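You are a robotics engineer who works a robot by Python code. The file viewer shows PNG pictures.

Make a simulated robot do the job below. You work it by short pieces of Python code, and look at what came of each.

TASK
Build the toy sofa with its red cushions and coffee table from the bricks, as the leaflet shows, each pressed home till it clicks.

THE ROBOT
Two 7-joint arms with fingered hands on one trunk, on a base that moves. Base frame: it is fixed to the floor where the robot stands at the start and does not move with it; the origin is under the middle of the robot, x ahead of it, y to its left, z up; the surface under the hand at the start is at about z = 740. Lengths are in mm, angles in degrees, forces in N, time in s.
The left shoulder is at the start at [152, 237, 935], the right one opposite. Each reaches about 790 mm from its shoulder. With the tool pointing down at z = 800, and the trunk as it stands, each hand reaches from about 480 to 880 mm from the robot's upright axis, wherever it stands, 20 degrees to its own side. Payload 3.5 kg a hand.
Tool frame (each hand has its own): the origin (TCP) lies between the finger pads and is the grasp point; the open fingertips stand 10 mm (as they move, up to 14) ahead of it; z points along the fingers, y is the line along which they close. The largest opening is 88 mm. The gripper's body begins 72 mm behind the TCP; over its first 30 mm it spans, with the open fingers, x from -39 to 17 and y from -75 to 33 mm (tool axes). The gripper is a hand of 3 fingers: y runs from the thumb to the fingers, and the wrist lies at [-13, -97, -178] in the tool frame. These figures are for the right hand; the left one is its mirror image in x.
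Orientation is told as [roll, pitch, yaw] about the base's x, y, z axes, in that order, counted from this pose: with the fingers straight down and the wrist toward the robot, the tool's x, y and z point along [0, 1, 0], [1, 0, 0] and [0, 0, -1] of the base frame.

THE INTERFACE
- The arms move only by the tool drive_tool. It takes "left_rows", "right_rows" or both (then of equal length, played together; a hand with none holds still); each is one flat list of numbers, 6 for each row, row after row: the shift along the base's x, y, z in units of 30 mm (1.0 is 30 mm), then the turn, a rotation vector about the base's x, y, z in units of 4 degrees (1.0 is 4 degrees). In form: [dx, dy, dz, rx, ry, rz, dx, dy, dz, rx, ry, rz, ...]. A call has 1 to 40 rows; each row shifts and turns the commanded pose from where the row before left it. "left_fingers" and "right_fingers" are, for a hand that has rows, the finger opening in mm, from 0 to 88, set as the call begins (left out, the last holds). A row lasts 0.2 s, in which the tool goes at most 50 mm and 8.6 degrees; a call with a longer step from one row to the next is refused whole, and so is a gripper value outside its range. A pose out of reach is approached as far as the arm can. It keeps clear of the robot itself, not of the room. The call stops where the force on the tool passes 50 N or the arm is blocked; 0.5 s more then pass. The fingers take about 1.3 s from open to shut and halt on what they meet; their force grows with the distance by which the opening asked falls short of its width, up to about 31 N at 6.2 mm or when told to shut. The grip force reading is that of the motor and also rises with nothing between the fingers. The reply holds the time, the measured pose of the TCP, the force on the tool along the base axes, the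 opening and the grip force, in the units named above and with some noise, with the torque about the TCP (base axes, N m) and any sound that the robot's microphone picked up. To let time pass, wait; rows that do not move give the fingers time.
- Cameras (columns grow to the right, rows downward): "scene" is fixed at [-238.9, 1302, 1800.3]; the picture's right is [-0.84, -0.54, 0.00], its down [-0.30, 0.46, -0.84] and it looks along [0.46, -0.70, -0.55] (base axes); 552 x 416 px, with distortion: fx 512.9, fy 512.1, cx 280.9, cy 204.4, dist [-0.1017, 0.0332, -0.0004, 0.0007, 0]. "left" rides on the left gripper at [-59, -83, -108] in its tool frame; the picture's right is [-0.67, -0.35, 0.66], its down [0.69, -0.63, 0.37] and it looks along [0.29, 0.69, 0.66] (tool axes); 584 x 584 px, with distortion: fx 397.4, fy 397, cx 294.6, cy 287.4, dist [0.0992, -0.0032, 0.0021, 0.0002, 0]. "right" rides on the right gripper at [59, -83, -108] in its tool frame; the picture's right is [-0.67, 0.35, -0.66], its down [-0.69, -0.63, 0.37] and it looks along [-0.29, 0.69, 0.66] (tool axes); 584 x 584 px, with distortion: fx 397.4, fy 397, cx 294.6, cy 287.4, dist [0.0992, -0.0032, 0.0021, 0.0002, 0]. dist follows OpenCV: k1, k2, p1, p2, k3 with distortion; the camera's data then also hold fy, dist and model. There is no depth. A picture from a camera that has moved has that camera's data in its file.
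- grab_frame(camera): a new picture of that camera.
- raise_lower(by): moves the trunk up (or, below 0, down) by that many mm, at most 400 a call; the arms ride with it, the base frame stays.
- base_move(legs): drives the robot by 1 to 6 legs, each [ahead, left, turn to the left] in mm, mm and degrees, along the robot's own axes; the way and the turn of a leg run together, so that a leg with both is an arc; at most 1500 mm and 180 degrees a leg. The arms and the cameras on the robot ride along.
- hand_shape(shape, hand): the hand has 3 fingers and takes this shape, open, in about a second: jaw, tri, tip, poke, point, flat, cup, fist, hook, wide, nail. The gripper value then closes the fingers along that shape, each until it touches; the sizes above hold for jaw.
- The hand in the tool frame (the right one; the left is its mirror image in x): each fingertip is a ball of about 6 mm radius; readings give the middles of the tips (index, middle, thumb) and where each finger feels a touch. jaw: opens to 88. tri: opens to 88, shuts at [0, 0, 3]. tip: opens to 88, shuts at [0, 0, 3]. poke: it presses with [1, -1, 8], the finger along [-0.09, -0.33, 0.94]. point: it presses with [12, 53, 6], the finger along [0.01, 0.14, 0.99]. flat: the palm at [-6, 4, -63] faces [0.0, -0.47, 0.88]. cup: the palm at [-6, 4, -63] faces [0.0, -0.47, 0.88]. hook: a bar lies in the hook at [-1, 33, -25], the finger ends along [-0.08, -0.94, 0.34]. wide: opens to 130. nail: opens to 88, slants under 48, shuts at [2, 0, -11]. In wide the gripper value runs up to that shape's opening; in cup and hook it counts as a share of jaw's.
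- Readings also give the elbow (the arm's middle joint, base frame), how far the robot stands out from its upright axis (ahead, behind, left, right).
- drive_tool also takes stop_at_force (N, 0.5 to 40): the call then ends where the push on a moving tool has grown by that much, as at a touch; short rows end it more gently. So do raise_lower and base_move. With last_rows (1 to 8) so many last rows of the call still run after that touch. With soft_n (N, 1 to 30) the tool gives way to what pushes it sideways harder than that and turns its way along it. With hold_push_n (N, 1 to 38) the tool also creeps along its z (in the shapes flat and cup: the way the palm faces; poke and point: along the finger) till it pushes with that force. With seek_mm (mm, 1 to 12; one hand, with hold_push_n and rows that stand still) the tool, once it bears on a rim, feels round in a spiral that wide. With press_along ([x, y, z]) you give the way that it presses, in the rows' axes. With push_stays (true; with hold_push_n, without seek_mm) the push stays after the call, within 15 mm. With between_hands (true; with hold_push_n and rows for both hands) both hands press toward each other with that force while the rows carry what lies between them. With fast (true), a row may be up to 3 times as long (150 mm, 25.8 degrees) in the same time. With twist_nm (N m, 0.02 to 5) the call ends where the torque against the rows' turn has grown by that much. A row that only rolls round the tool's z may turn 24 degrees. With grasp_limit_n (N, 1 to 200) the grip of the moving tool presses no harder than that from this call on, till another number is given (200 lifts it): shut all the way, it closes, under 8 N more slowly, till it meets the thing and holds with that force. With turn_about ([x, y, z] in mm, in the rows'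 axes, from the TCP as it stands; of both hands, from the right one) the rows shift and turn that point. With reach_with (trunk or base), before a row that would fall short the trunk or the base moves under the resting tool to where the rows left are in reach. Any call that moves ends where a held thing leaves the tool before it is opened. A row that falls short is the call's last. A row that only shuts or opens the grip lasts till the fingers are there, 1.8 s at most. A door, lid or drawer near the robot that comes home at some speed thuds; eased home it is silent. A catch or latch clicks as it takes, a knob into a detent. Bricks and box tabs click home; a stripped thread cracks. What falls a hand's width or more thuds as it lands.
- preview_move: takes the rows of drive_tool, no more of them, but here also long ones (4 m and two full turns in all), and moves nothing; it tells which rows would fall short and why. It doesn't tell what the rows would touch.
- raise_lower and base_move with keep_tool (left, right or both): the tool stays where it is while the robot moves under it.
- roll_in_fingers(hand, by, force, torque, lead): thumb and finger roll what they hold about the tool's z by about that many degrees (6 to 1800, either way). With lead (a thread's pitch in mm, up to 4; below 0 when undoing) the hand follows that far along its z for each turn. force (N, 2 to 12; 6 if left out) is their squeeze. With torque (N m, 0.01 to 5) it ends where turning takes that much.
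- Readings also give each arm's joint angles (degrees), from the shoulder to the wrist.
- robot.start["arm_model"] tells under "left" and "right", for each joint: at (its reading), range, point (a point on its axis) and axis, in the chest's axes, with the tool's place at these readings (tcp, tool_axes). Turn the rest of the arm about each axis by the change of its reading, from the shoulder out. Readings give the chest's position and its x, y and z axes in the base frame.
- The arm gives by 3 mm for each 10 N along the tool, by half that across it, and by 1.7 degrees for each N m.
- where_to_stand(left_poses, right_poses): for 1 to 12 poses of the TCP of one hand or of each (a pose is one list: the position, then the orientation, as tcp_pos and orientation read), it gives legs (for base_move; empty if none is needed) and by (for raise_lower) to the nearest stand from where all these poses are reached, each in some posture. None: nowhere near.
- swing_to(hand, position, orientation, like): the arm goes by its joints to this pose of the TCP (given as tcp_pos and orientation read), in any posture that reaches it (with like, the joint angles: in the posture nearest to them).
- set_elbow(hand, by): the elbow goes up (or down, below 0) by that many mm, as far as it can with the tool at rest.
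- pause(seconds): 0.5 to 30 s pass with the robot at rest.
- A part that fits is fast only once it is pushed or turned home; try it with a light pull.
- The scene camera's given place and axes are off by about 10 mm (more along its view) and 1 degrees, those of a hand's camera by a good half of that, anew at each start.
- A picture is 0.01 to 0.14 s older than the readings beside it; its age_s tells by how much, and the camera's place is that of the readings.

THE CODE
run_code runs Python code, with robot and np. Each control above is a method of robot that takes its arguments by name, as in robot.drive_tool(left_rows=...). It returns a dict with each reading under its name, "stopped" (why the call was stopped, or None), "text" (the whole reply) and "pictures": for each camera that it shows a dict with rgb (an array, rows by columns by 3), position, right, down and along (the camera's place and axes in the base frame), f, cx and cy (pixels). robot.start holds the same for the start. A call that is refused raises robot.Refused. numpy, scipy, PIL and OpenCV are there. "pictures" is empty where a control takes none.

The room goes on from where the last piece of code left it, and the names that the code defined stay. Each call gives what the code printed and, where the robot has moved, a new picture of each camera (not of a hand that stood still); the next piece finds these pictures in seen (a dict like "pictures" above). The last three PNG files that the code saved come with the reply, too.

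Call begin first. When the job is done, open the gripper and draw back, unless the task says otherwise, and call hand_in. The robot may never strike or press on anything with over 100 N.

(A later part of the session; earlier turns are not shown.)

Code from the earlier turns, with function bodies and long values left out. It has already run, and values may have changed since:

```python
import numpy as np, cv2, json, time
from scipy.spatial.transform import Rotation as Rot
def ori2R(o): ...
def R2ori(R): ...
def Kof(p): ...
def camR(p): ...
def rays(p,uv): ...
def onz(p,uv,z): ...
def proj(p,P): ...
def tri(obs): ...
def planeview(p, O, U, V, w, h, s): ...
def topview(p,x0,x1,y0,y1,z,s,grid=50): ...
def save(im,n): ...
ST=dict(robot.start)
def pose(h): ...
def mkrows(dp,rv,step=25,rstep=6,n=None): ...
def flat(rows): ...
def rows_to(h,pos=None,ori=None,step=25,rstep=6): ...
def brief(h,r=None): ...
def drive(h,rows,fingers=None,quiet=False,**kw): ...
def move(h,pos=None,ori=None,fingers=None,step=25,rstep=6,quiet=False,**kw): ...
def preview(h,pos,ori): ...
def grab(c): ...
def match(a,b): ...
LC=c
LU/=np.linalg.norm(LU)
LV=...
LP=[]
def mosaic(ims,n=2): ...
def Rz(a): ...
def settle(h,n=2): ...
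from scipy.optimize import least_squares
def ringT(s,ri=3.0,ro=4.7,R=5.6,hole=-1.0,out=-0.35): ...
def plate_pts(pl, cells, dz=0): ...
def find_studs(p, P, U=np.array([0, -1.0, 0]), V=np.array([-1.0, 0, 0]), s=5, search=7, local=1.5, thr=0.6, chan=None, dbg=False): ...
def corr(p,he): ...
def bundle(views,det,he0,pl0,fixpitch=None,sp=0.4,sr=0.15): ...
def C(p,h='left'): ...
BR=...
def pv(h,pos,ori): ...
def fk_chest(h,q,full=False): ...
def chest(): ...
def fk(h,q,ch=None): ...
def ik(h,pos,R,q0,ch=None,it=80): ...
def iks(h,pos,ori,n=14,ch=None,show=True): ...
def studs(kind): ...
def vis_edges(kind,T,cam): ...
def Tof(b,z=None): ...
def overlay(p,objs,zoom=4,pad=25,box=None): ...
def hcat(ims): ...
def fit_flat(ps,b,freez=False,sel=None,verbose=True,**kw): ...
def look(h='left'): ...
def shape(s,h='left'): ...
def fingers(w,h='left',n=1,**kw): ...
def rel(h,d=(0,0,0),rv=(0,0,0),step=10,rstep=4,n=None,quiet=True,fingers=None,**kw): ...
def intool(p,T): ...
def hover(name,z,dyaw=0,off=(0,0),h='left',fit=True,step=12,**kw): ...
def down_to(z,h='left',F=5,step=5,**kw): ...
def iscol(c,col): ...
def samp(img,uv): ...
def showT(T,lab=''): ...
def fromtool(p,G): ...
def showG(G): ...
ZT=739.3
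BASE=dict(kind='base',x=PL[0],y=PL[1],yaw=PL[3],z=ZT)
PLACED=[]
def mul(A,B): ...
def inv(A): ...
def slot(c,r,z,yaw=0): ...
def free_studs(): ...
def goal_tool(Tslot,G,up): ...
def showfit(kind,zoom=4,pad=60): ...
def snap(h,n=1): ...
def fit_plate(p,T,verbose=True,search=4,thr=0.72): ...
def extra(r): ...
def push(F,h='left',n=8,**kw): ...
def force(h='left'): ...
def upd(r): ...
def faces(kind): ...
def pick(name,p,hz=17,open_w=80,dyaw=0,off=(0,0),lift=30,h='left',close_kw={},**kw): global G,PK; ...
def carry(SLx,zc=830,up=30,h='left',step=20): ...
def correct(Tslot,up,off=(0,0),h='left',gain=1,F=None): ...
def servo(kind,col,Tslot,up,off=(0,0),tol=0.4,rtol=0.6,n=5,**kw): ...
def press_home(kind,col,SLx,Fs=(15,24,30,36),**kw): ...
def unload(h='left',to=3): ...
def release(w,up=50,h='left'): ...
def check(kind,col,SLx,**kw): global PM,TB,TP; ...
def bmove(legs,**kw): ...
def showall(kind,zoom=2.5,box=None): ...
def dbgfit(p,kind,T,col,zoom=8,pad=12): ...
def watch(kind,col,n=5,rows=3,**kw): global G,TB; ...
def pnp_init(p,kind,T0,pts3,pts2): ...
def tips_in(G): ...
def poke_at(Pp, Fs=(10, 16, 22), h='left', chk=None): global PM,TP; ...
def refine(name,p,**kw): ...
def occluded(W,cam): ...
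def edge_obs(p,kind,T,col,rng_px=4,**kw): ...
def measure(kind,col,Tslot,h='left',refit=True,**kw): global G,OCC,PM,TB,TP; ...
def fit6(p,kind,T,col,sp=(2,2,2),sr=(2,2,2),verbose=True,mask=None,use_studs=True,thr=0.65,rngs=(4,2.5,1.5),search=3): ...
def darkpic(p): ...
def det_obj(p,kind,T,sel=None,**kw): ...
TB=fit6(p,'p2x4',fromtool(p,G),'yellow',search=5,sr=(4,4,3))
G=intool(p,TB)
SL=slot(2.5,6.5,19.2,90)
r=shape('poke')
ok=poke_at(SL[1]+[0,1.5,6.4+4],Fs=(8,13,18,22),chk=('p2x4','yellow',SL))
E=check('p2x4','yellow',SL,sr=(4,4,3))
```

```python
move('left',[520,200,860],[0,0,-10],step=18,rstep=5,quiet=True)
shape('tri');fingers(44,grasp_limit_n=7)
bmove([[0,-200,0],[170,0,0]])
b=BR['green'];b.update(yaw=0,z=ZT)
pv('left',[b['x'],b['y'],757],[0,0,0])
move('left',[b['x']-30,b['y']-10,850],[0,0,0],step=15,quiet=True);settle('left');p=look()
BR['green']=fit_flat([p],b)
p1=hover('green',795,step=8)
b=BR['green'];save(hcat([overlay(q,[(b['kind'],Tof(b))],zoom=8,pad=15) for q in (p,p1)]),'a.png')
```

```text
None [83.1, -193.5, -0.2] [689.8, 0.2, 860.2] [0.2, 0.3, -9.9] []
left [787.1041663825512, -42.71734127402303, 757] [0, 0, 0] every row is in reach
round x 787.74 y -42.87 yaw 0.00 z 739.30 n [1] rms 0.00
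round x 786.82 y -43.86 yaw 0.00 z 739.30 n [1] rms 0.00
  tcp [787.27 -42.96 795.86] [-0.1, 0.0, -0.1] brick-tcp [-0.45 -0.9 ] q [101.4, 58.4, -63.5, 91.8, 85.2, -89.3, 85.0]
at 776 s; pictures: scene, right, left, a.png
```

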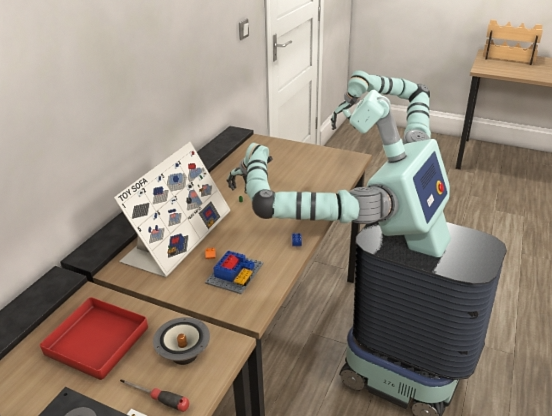

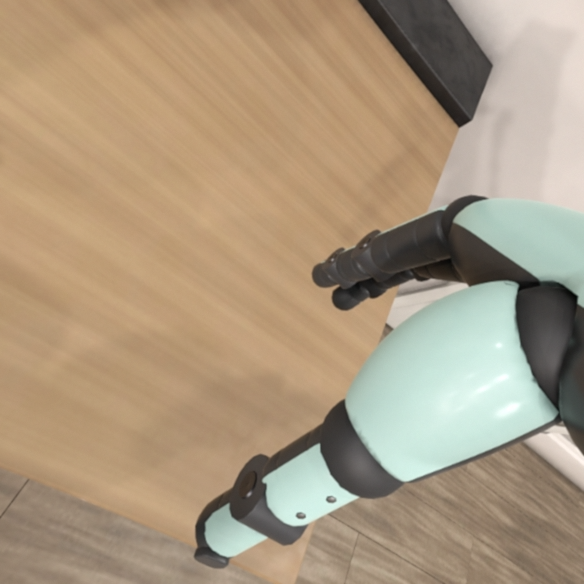

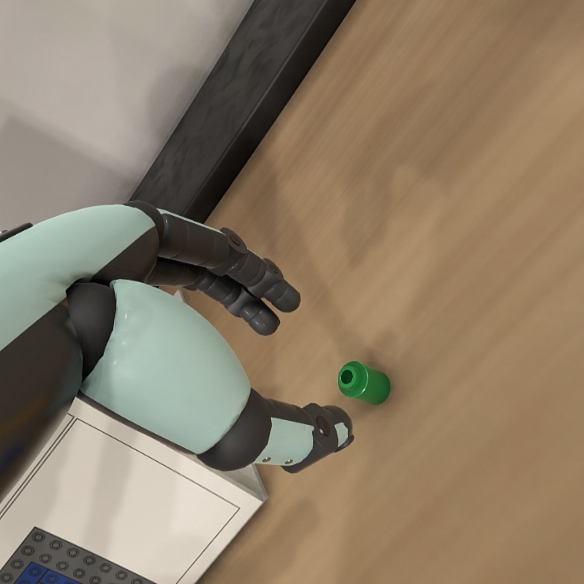

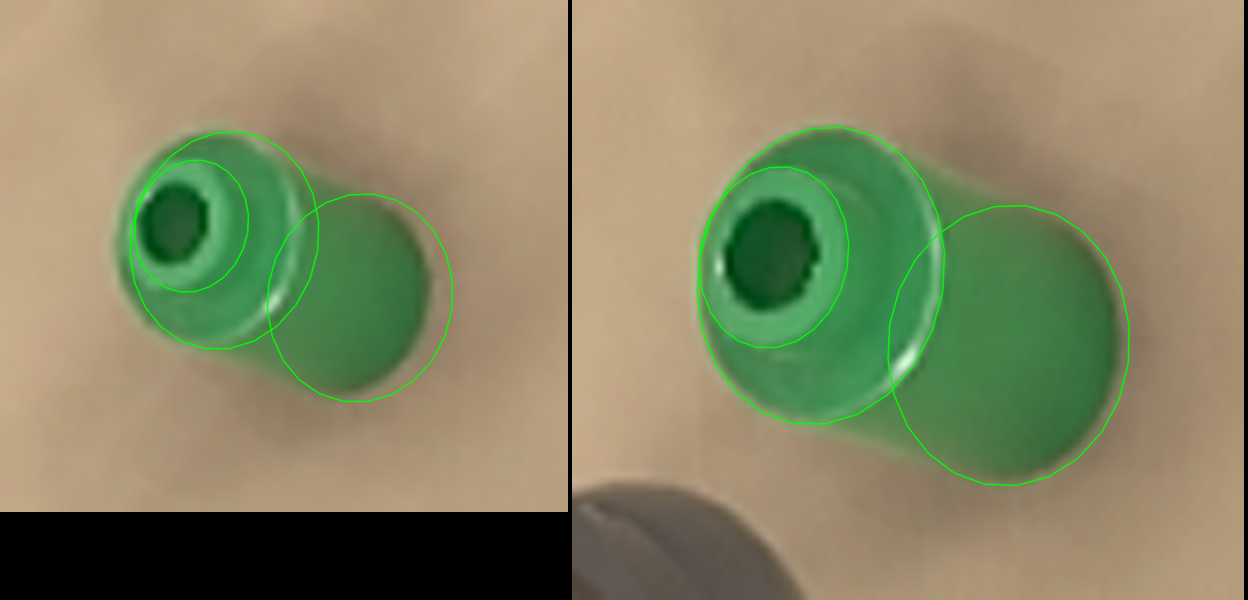

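```python
_vis_edges=vis_edges
RR=7.65;RZ0=0.7;RZ1=19.0
def vis_edges(kind,T,cam):
    if kind!='round': return _vis_edges(kind,T,cam)
    c=T[0].T@(cam-T[1]);a0=np.arctan2(c[1],c[0]);da=np.arccos(RR/np.hypot(c[0],c[1]))
    P=lambda a,z:np.array([RR*np.cos(a),RR*np.sin(a),z]);out=[]
    A=np.linspace(a0-da,a0+da,11);out+=[(P(A[i],RZ0),P(A[i+1],RZ0),1) for i in range(10)]
    A=np.linspace(a0+da,a0+2*np.pi-da,11);out+=[(P(A[i],RZ1),P(A[i+1],RZ1),1) for i in range(10) if i not in (4,5)]
    out+=[(P(a0+s*da,RZ0),P(a0+s*da,RZ1),1) for s in (-1,1)]
    return out
def fit_round(p,T,sp=(2,2,2),sr=(2,2),verbose=True):
    T0=T;x=np.zeros(5);c0=np.array([0,0,14.])
    def TT(x):
        R=T0[0]@Rot.from_rotvec([x[3],x[4],0],degrees=True).as_matrix();return (R,T0[1]+T0[0]@(c0+x[:3])-R@c0)
    for it,rp in enumerate((4,3,2,1.5)):
        Sx,px,ss=det_obj(p,'round',TT(x),search=4 if it==0 else 1,local=1.2,thr=0.62)
        E=edge_obs(p,'round',TT(x),'green',rp) if (it>0 or len(Sx)==0) else np.zeros((0,8))
        def res(x):
            T=TT(x)
            r1=(proj(p,Sx@T[0].T+T[1])-px).ravel()/0.5 if len(Sx) else []
            r2=((proj(p,E[:,:3]@T[0].T+T[1])-E[:,3:5])*E[:,5:7]).sum(1)/0.6 if len(E) else []
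            return np.r_[r1,r2,x[:3]/sp,x[3:]/sr]
        wt=np.r_[np.ones(2*len(Sx))*4,np.ones(len(E))*0.7,np.ones(5)]
        def loss(z):
            r=np.array([np.log1p(z),1/(1+z),-1/(1+z)**2]);r[:,-5:]=np.array([z[-5:],np.ones(5),np.zeros(5)]);return r*wt
        f=least_squares(res,x,loss=loss);x=f.x
    e=f.fun[2*len(Sx):-5]
    if verbose: print(' round studs',len(Sx),'edges',len(E),'med %.2f'%(np.median(np.abs(e))*0.6 if len(e) else 0),'dx',x)
    return TT(x)
_fit6=fit6
def fit6(p,kind,T,col,**kw):
    if kind=='round': return fit_round(p,T,sp=kw.get('sp',(2,2,2)),sr=kw.get('sr',(2,2))[:2],verbose=kw.get('verbose',True))
    return _fit6(p,kind,T,col,**kw)
for pp in (p,p1):
    T=fit6(pp,'round',Tof(BR['green']),'green',sp=(4,4,4));showT(T)
save(dbgfit(p1,'round',T,'green',zoom=10),'a.png')
```

```text
round studs 1 edges 54 med 0.22 dx [ 0.29  0.59  1.14 -0.12  0.05]
 pos [787.11 -43.3  740.44] rpy [-0.12  0.05 -0.  ]
 round studs 1 edges 52 med 0.28 dx [-0.67 -0.48  1.18  0.15 -0.03]
 pos [786.16 -44.3  740.48] rpy [ 0.15 -0.03 -0.  ]
[0.66] [[0.12 0.1 ]]
at 776 s; pictures: a.png
```

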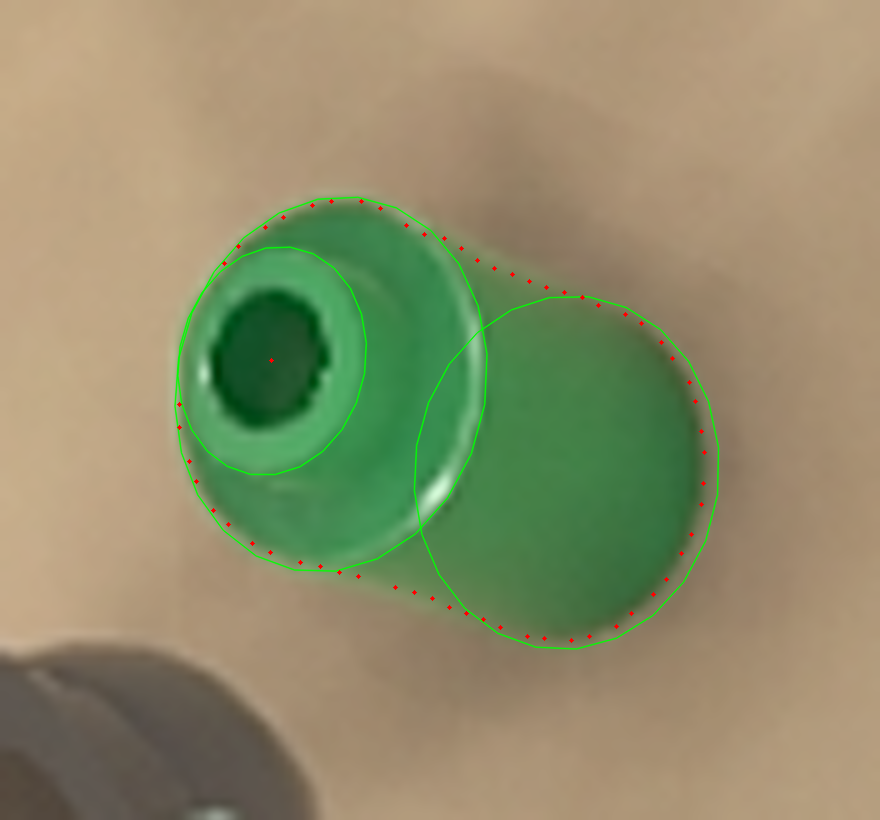

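```python
BR['green'].update(x=T[1][0],y=T[1][1],z=T[1][2]-0.3,yaw=0)
if pick('green',p1,hz=17,open_w=32,off=(-0.5,0),lift=10,close_kw=dict(grasp_limit_n=6),sp=(3,3,1),sr=(4,4)):
    watch('round','green',4,rows=4,sp=(2,2,0.7),sr=(3,3))
    save(dbgfit(look(),'round',TB,'green',zoom=8,pad=30),'a.png')
```

```text
left t 779.0 pos [787.3, -43.5, 757.0] ori [0.0, 0.0, 0.2] F [0.8, -0.8, -0.1] w 32.0 gf 0.0 stop: None
  w 10.5 gf 4.5 touch [[-4.0, 7.1, 2.7], [5.1, 7.2, 3.4], [0.1, -7.4, 1.8]] F [-0.4, 0.6, -0.2]
 round studs 1 edges 33 med 0.12 dx [0.79 2.06 0.85 0.99 1.63]
 in hand: pos [ 0.03 -0.08 16.76] axes z [ -0.94   1.59 -57.27] x [-0.35 57.28  1.59]
 round studs 1 edges 34 med 0.15 dx [-0.33 -0.16  0.25 -1.91  0.1 ]
 in hand: pos [-0.6  -0.43 16.51] axes z [  0.97   1.7  -57.27] x [-0.35 57.27  1.69]
left t 782.2 pos [786.9, -45.3, 767.5] ori [0.0, 0.0, 0.2] F [-0.3, -0.6, -0.1] w 9.7 gf 6.0 stop: None
[-0.71 -0.58 16.29] tilt [1.16 1.96] yaw -0.36 10.1 5.5 [[-4.7, 6.7, 3.1], [5.4, 6.9, 2.8], [-0.1, -7.2, 2.5]]
[-0.71 -0.66 16.18] tilt [1.02 1.82] yaw -0.36 10.1 6.1 [[-4.1, 6.9, 2.9], [4.8, 7.4, 2.9], [-0.5, -7.3, 2.1]]
[-0.5  -0.73 16.16] tilt [0.2  0.51] yaw -0.34 8.7 5.6 [[-4.4, 6.1, 1.7], [4.6, 6.7, 3.5], [0.3, -6.7, 2.9]]
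[-0.54 -0.89 15.88] tilt [-0.01  0.28] yaw -0.34 8.6 6.0 [[-4.4, 6.5, 2.9], [4.4, 7.3, 3.3], [-0.3, -6.7, 3.1]]
[0.74] [[0.01 0.12]]
at 786 s; pictures: scene, left, a.png
```

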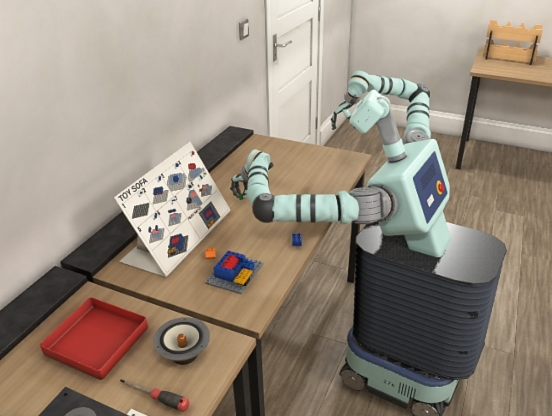

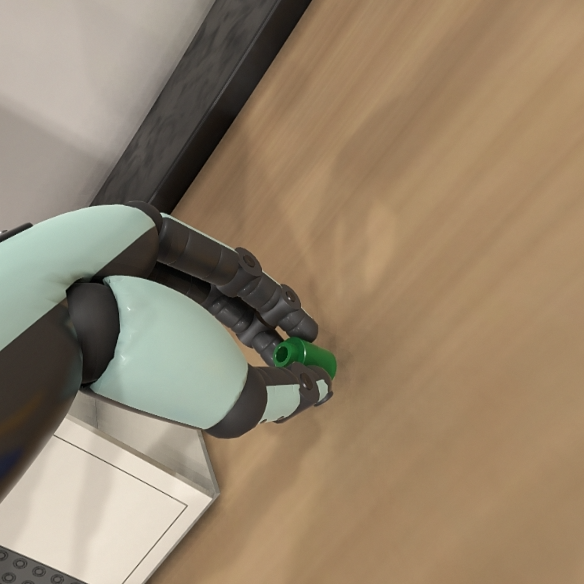

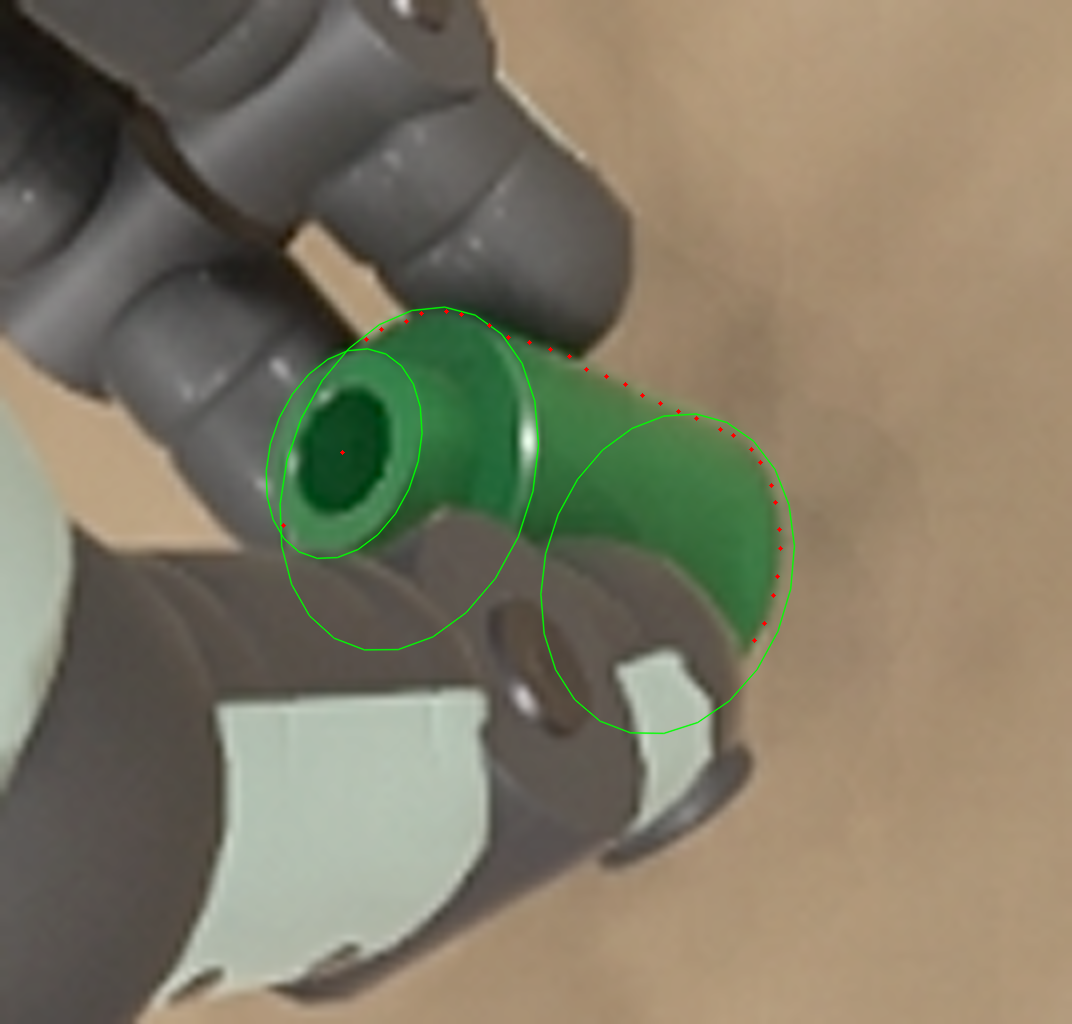

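```python
G=(G[0],np.array([0.1,0.1,17.2]));KR=dict(sp=(2,2,0.03),sr=(2,2))
watch('round','green',1,**KR)
move('left',[780,-48,830],None,step=10,quiet=True)
move('left',[680,-30,840],[0,0,-30],step=12,rstep=4,quiet=True);watch('round','green',1,**KR)
bmove([[-170,0,0],[0,200,0]]);watch('round','green',1,**KR)
SL=slot(2,6,25.6,-90);carry(SL,zc=840,up=25,step=12)
E=measure('round','green',SL,**KR);print(ST.get('left_touch'))
save(showall('round',zoom=2,box=[0,0,584,584]),'a.png')
```

```text
[-0.06 -0.05 17.2 ] tilt [0.64 0.91] yaw -0.34 8.6 6.5 [[-5.0, 6.5, 2.7], [5.1, 6.4, 2.3], [-0.4, -7.3, 2.4]]
[ 0.17 -0.1  17.19] tilt [0.87 2.09] yaw -0.36 9.5 5.8 [[-4.8, 5.6, 3.1], [5.4, 6.9, 3.3], [-0.4, -7.4, 1.9]]
None [-83.5, 9.2, -0.3] [513.8, 169.8, 839.4] [0.0, 0.0, -30.0] []
[ 0.14 -0.14 17.19] tilt [0.94 2.12] yaw -0.36 9.5 6.4 [[-4.2, 6.5, 3.4], [6.6, 7.3, 3.5], [-0.2, -6.9, 1.8]]
left t 800.0 pos [504.6, 356.3, 812.7] ori [0.9, -1.7, -81.4] F [0.3, -0.2, 0.3] w 8.9 gf 6.1 stop: None
[72.1, 85.3, -34.5, 82.9, 153.6, -98.6, -34.8]
 plate n 30 (out 0) rms 0.14 pos [550.49 319.59 739.12] rpy [ 0.02 -0.    8.57]
 round studs 1 edges 27 med 0.15 dx [-0.38 -0.53 -0.    0.57 -1.43]
 ERR in slot frame [-1.6  -0.15 24.44] rot [ 0.52 -0.98 -0.32] | tcp [504.53 355.04 812.75] G [-0.25 -0.17 17.18]
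[[-5.2, 6.1, 2.9], [5.7, 5.7, 3.5], [-1.1, -6.8, 2.4]]
at 801 s; pictures: scene, right, left, a.png
```

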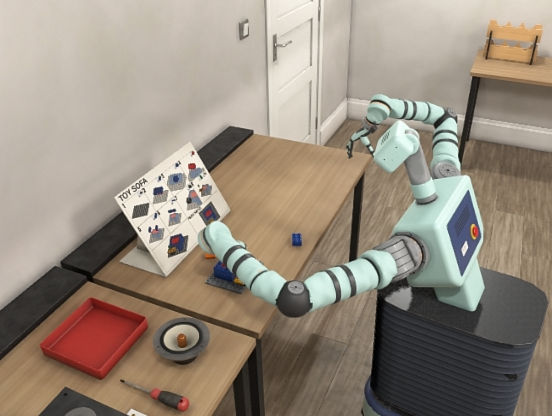

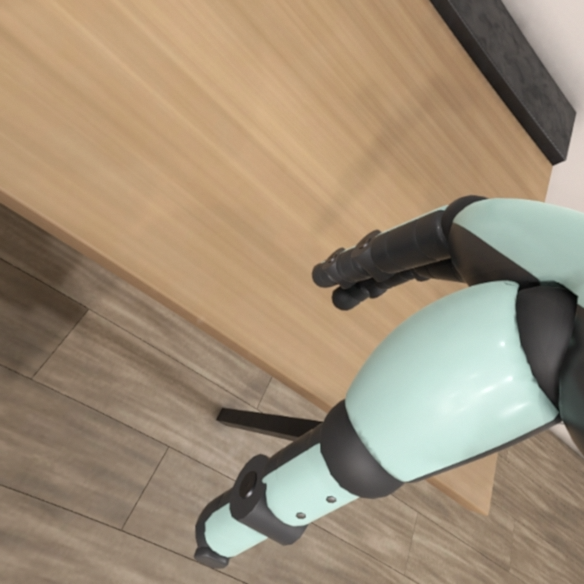

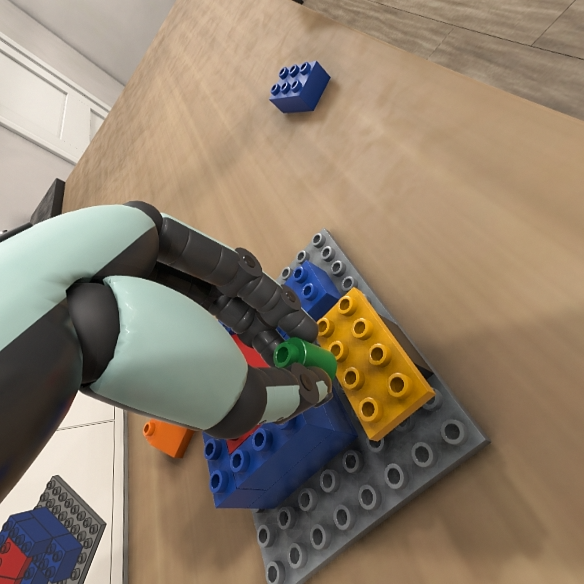

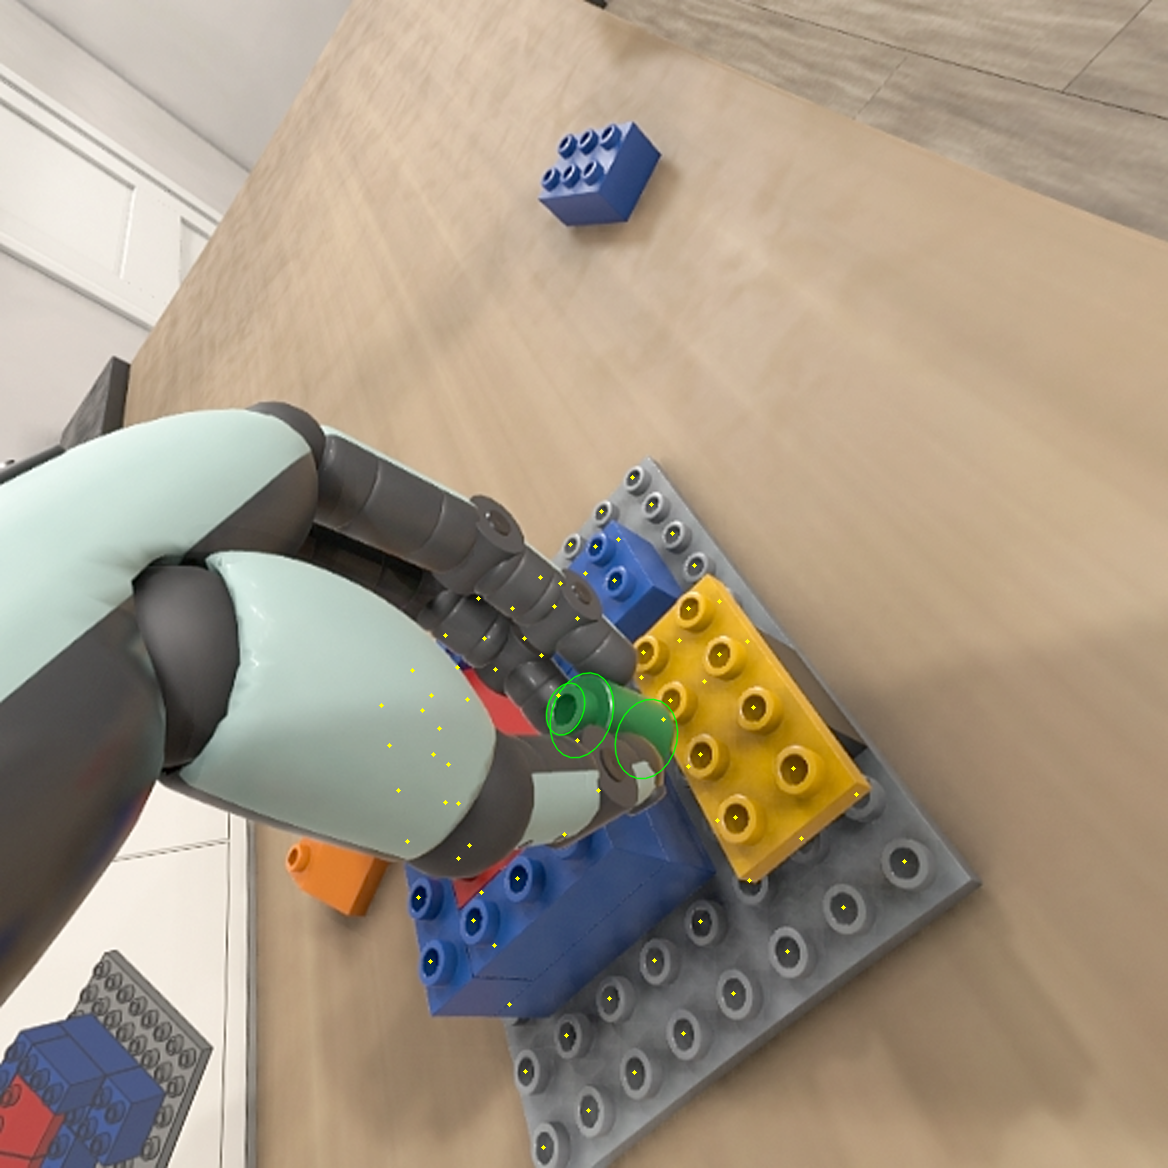

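```python
E=servo('round','green',SL,11,(0,0),tol=0.8,n=1,**KR)
E=servo('round','green',SL,6.5,(0,0),tol=0.35,rtol=1.5,n=4,**KR)
r=rel('left',(0,0,-6),step=0.8,stop_at_force=1.5,quiet=False)
E=measure('round','green',SL,**KR);print(ST.get('left_touch'))
save(dbgfit(PM,'round',TB,'green',zoom=7,pad=45),'a.png')
```

```text
plate n 27 (out 0) rms 0.15 pos [551.22 319.93 738.88] rpy [-0.06 -0.12  8.59]
 round studs 1 edges 24 med 0.33 dx [-0.15  0.02  0.    0.27  0.63]
 ERR in slot frame [-0.67  0.25 10.87] rot [0.19 0.56 0.2 ] | tcp [505.82 354.01 798.81] G [-0.16 -0.47 17.18]
 plate n 27 (out 0) rms 0.16 pos [551.07 320.18 740.48] rpy [-0.07 -0.2   8.66]
 round studs 1 edges 26 med 0.12 dx [ 0.14  0.01  0.   -0.08 -0.89]
 ERR in slot frame [0.41 0.04 6.66] rot [ 0.13 -0.67 -0.12] | tcp [505.45 353.57 796.13] G [-0.17 -0.12 17.18]
 plate n 28 (out 0) rms 0.16 pos [551.11 321.11 739.1 ] rpy [-0.05  0.    8.66]
 round studs 1 edges 25 med 0.10 dx [ 0.   -0.    0.   -0.03 -0.16]
 ERR in slot frame [0.54 0.1  6.  ] rot [-0.16 -0.37 -0.14] | tcp [505.86 354.3  794.25] G [-0.18 -0.08 17.18]
 plate n 28 (out 0) rms 0.16 pos [551.7  320.69 740.45] rpy [ 0.02 -0.11  8.69]
 round studs 1 edges 25 med 0.14 dx [-0.01 -0.    0.   -0.04  0.06]
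 ERR in slot frame [ 0.76 -0.1   7.09] rot [-0.21 -0.33 -0.13] | tcp [506.19 353.51 796.65] G [-0.19 -0.1  17.18]
 plate n 28 (out 0) rms 0.16 pos [550.88 321.17 739.49] rpy [ 0.01 -0.07  8.56]
 round studs 1 edges 27 med 0.11 dx [-0.03  0.03  0.    0.17  0.19]
 ERR in slot frame [-0.03 -0.01  6.64] rot [0.38 0.07 0.37] | tcp [505.3  354.73 795.27] G [-0.13 -0.18 17.18]
left t 807.5 pos [506.2, 355.0, 791.1] ori [0.5, -0.4, -80.7] F [-1.2, 0.6, -0.3] w 8.4 gf 6.0 stop: stopped in row 6 (left hand): the force on the tool changed by as much as was asked; the commanded pose now lies on the row's line, as far along as the tool got
 plate n 27 (out 0) rms 0.17 pos [550.42 320.32 740.5 ] rpy [-0.06 -0.13  8.72]
 round studs 1 edges 28 med 0.13 dx [ 0.07 -0.04  0.   -0.77 -0.02]
 ERR in slot frame [-0.49 -0.27  3.58] rot [-0.43  0.09  0.31] | tcp [504.57 354.32 793.13] G [-0.35 -0.11 17.18]
[[-5.2, 6.3, 3.0], [4.8, 6.1, 3.0], [0.5, -6.7, 3.5]]
[0.75] [[-0.02  0.09]]
at 808 s; pictures: scene, left, a.png
```

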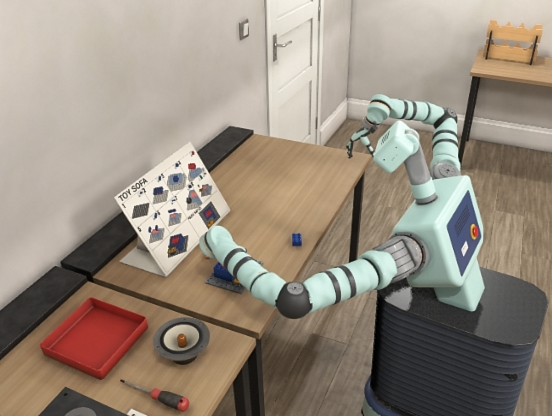

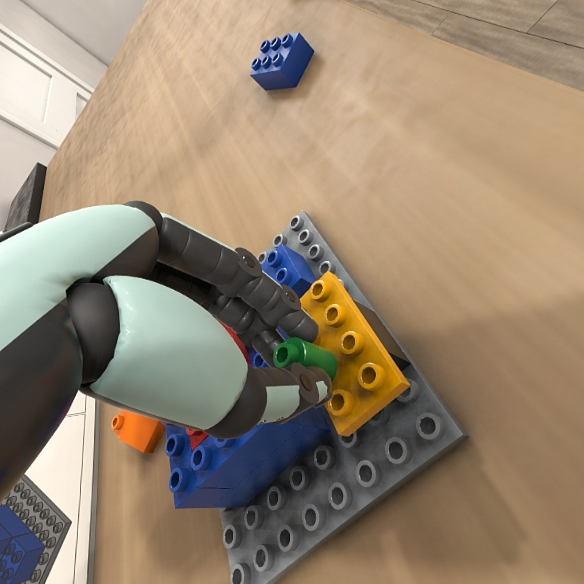

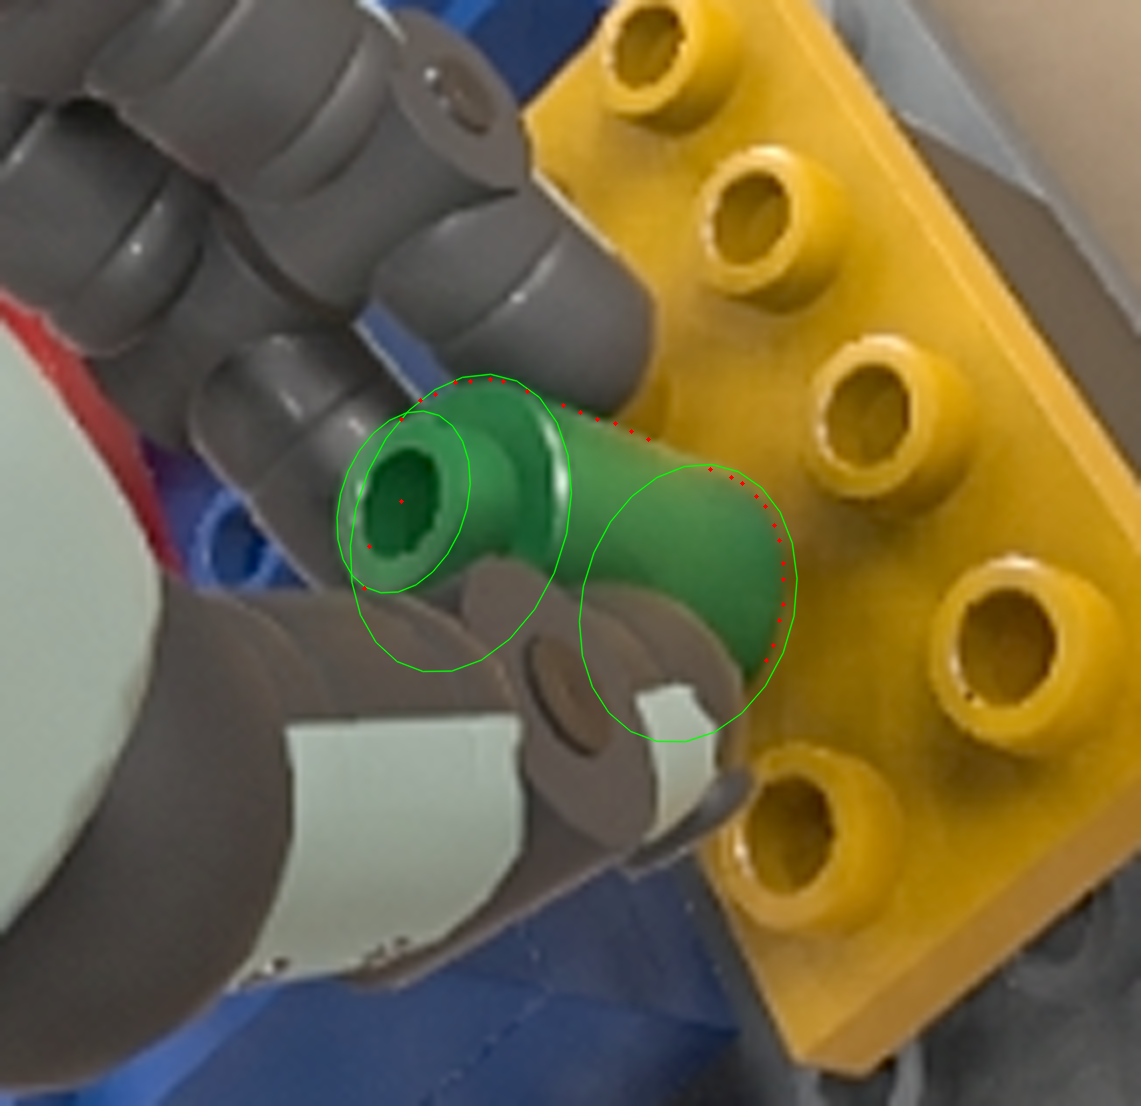

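```python
ok=False
for F,gl in ((4,7),(7,9),(10,11)):
    r=push(F,press_along=[0,0,-1],grasp_limit_n=gl);E=measure('round','green',SL,sp=(1,1,1.5),sr=(3,3))
    if 'click' in str(r.get('heard','')): ok=True;break
    if np.abs(E[1][:2]).max()>1.6: break
save(dbgfit(PM,'round',TB,'green',zoom=7,pad=45),'a.png')
```

```text
left t 809.5 pos [505.0, 353.5, 790.0] ori [0.6, -0.4, -80.7] F [0.3, 0.4, 3.2] w 9.3 gf 6.9 stop: None
    [] [[-4.5, 5.6, 3.0], [5.7, 6.1, 3.5], [-0.5, -7.1, 1.6]] [0.03, 0.02, -0.02]
 plate n 25 (out 0) rms 0.17 pos [551.97 320.3  739.22] rpy [-0.01 -0.13  8.68]
 round studs 1 edges 29 med 0.09 dx [0.25 0.14 0.65 1.6  2.18]
 ERR in slot frame [-0.7  -0.17  2.33] rot [1.22 2.19 0.35] | tcp [505.71 354.17 789.96] G [ 0.19 -0.38 16.51]
*** HEARD click at 811.3
left t 811.3 pos [505.4, 354.7, 787.4] ori [0.6, -0.6, -80.7] F [0.7, 0.7, 7.1] w 9.2 gf 8.9 stop: None heard=click
    ['heard: click'] [[-5.5, 6.3, 3.0], [4.7, 7.1, 3.3], [-0.1, -8.1, 1.8]] [0.03, 0.01, -0.02]
 plate n 23 (out 0) rms 0.18 pos [552.1  320.45 738.66] rpy [-0.04 -0.03  8.7 ]
 round studs 1 edges 30 med 0.26 dx [-0.26  0.38  0.4  -0.65 -1.38]
 ERR in slot frame [-0.51 -0.1   0.3 ] rot [0.65 0.77 0.4 ] | tcp [505.77 354.24 787.02] G [ 0.41 -0.28 16.11]
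[0.77] [[0.03 0.06]]
at 811 s; pictures: scene, left, a.png
```

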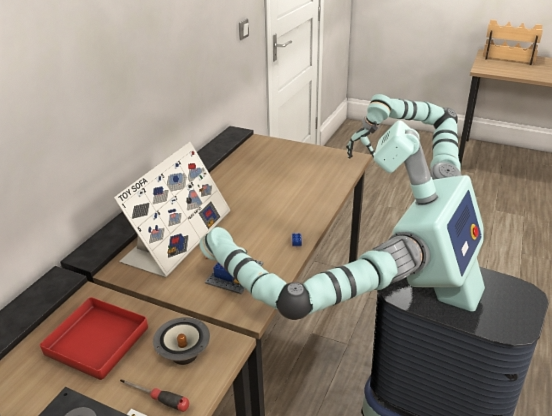

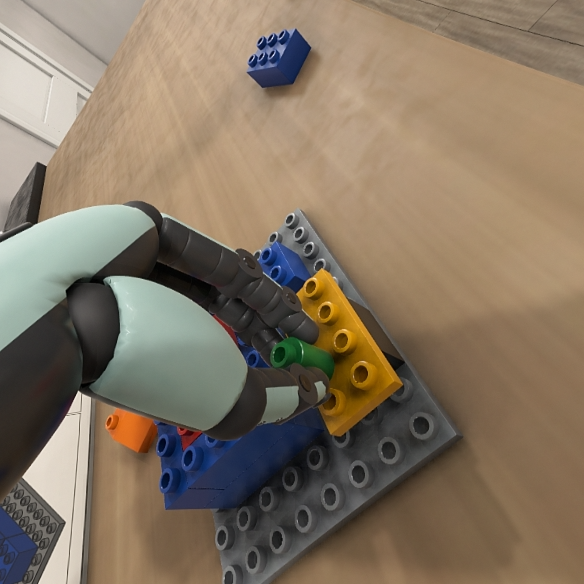

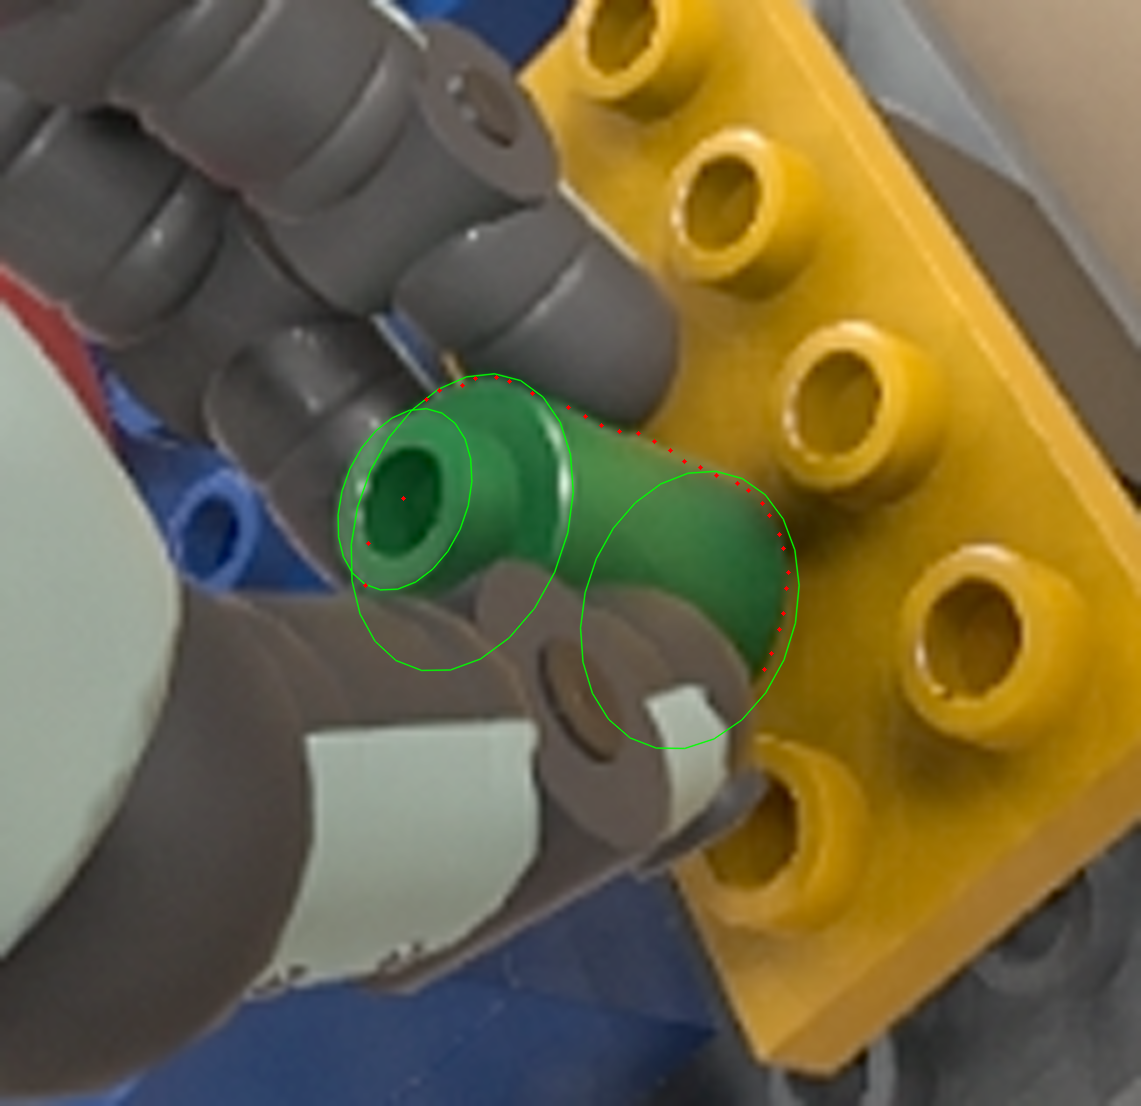

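```python
unload(to=1);fingers(32,n=3);brief('left');print(ST.get('left_touch'))
rel('left',(0,0,18),step=4);rel('left',(0,0,45),step=10);settle('left')
check('round','green',SL);PLACED.append(('round',SL))
fingers(88,grasp_limit_n=200)
FV=[]
PC=np.array([BASE['x'],BASE['y'],0])
for yaw,z,off,pitch in ((-80,850,(-10,35),0),(-35,850,(-10,35),10),(9,850,(-20,40),0),(9,865,(5,40),25),(45,850,(-15,35),5),(9,830,(-45,40),-15)):
    move('left',PC+Rz(yaw)@np.array([off[0],off[1],z]),Rz(yaw)@ori2R([0,pitch,0]),step=15,rstep=5,quiet=True);settle('left');FV.append(look())
save(mosaic([q['rgb'] for q in FV],3),'a.png')
```

```text
unloaded [0.05 0.46 1.24]
left t 817.3 pos [505.2, 354.3, 788.8] ori [0.4, -0.4, -80.7] F [0.8, -0.3, -0.5] w 30.6 gf 0.1 stop: None
None
 plate n 35 (out 0) rms 0.14 pos [550.52 320.09 738.77] rpy [0.08 0.01 8.69]
 round studs 1 edges 47 med 0.14 dx [-1.4  -0.97  2.69  1.1   0.45]
 SEAT [-1.51 -0.7   2.69] [1.1  0.45 0.  ]
at 837 s; pictures: scene, left, a.png
```

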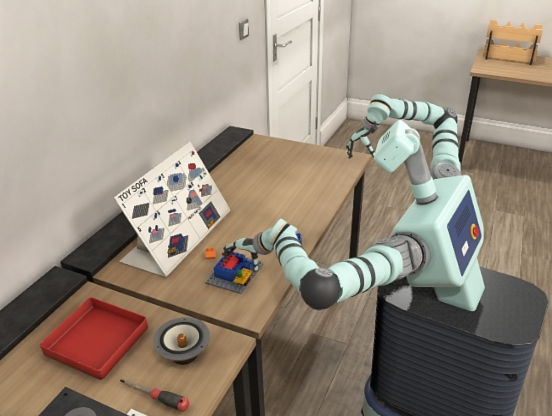

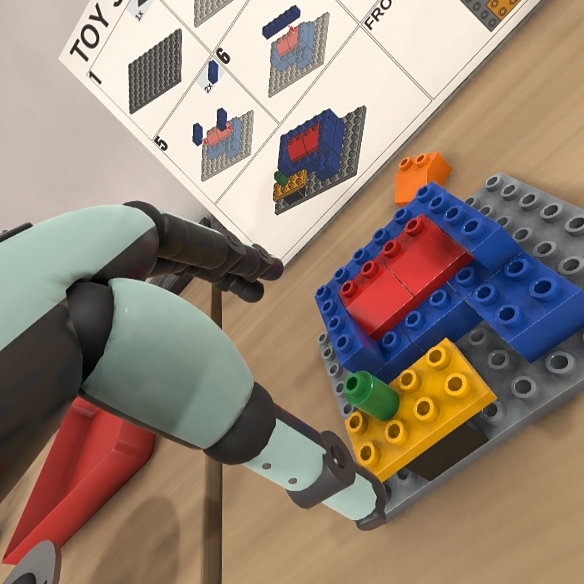

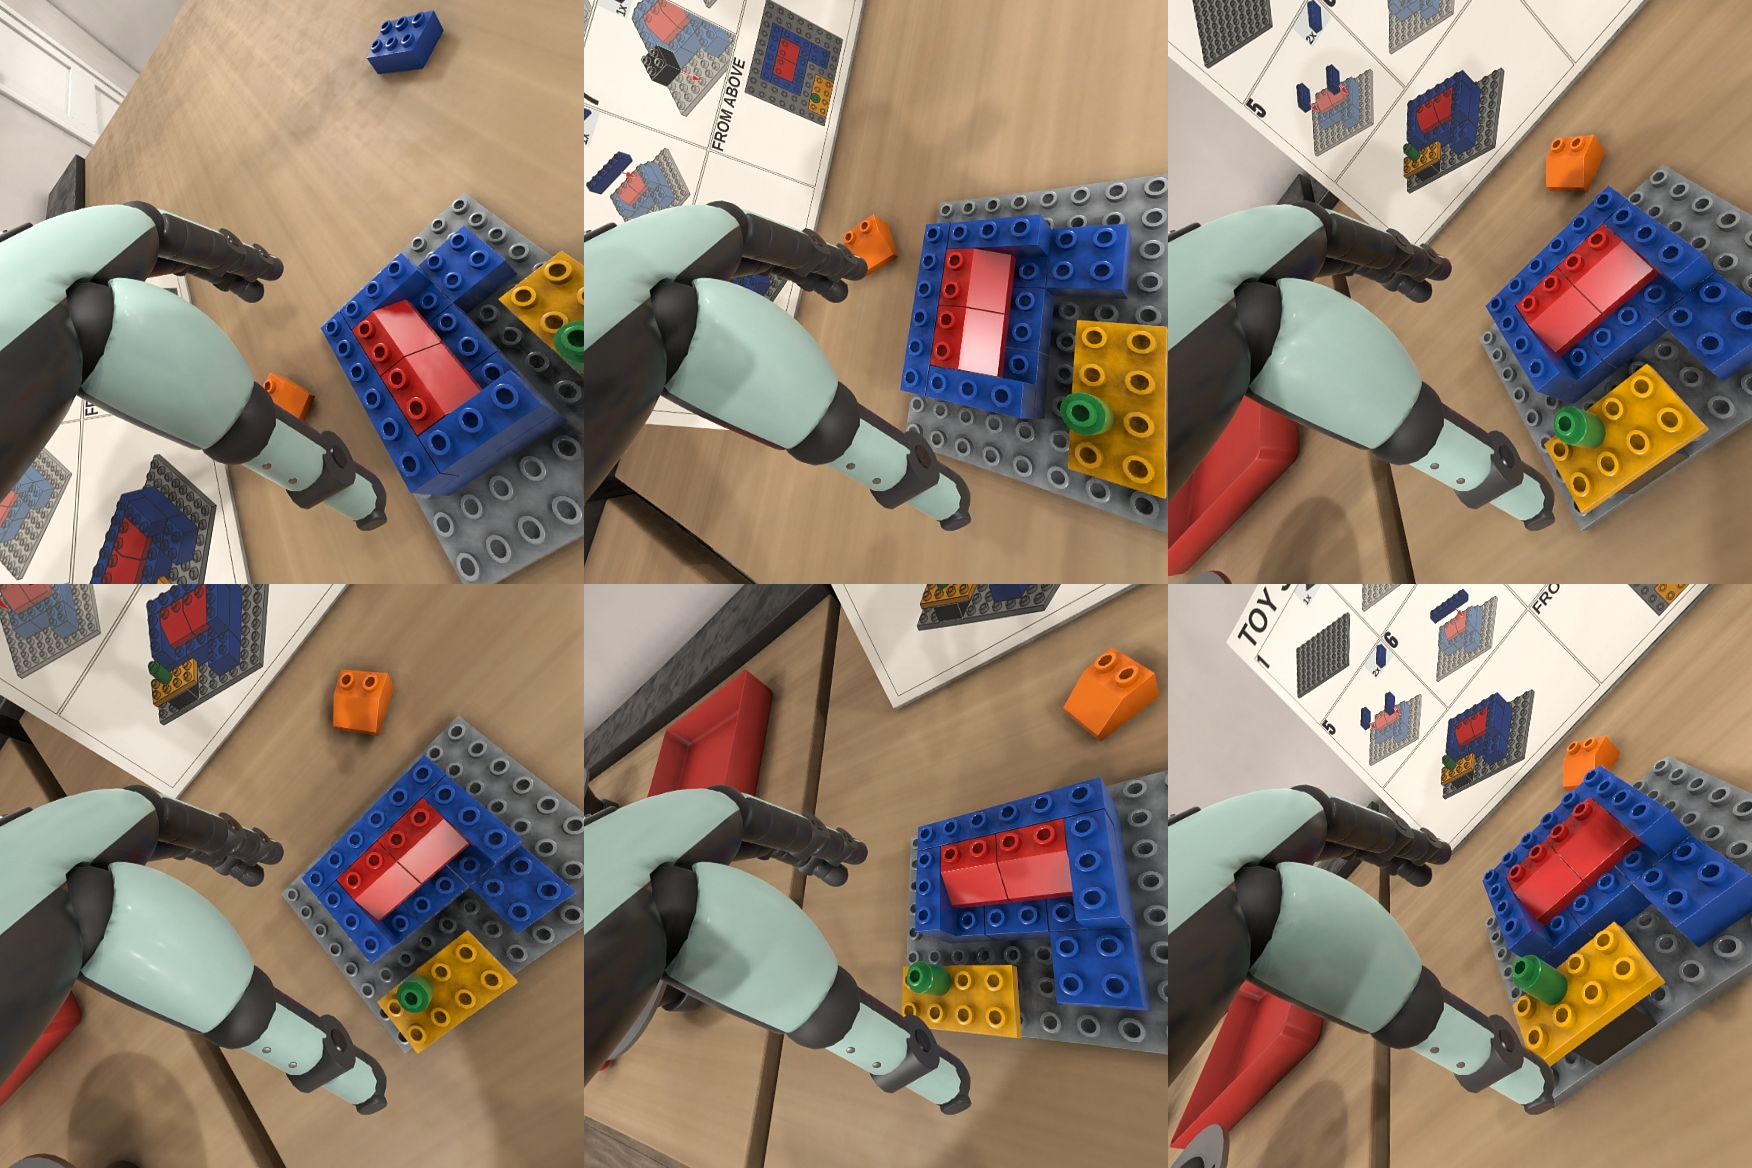

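```python
names=['A','B','C','blue2x2','slopeL','slopeR','armL','armR','back','black','yellow','green']
FS=free_studs();obs={}
for q in FV:
    T=fit_plate(q,Tof(BASE),verbose=False)
    qq=dict(q);qq['position']=T[0].T@(q['position']-T[1]);qq['right'],qq['down'],qq['along']=(T[0].T@camR(q)).T
    OCC=[(k,Tk) for k,Tk in PLACED if k!='round']
    for z in np.unique(np.round(FS[:,2],1)):
        sel=FS[np.abs(FS[:,2]-z)<.2];sel=sel[~occluded(sel,qq['position'])]
        if not len(sel): continue
        Sx,px,ss=det_obj(q,'base',T,sel,search=0.4 if len(sel)>1 else 4,local=1.5,thr=0.7 if len(sel)>1 else 0.55)
        for s_,p_ in zip(Sx,px): obs.setdefault(tuple(np.round(s_,1)),[]).append((qq,p_))
OCC=[]
for n,(k,T) in zip(names,PLACED):
    out=[]
    for s_ in studs(k)@T[0].T+T[1]:
        o=obs.get(tuple(np.round(s_,1)),[])
        if len(o)>=3:
            X,e=tri(o)
            if np.abs(e).max()<1.5: out.append(X-s_)
    if out: out=np.array(out);print(n,len(out),'mean offset',out.mean(0),'dz range',out[:,2].min().round(2),out[:,2].max().round(2))
    else: print(n,'covered/not seen')
T=fit_plate(FV[3],Tof(BASE))
a=planeview(FV[3],T[0]@[85,100,35]+T[1],-T[0][:,1],-T[0][:,0],200,170,3.5)
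b_=planeview(LP[2],LC-LU*30-LV*20,LU,LV,105,85,7)
save(hcat([a,b_]),'a.png')
```

```text
A 1 mean offset [-0.08 -0.09 -0.07] dz range -0.07 -0.07
B 2 mean offset [-0.1   0.04  0.05] dz range 0.02 0.08
C 1 mean offset [-0.22  0.19  0.17] dz range 0.17 0.17
blue2x2 4 mean offset [0.01 0.02 0.02] dz range -0.05 0.07
slopeL 2 mean offset [-0.03 -0.05 -0.02] dz range -0.03 -0.02
slopeR 2 mean offset [-0.06  0.01  0.07] dz range 0.04 0.09
armL 3 mean offset [ 0.02 -0.04 -0.02] dz range -0.06 0.02
armR 3 mean offset [-0.02  0.04 -0.05] dz range -0.08 -0.03
back 6 mean offset [-0.03 -0.    0.01] dz range -0.13 0.09
black covered/not seen
yellow 7 mean offset [ 0.05  0.02 -0.04] dz range -0.16 0.03
green 1 mean offset [-0.07 -0.1  -0.07] dz range -0.07 -0.07
 plate n 55 (out 1) rms 0.13 pos [550.04 320.71 739.29] rpy [ 0.12 -0.11  8.73]
at 837 s; pictures: a.png
```

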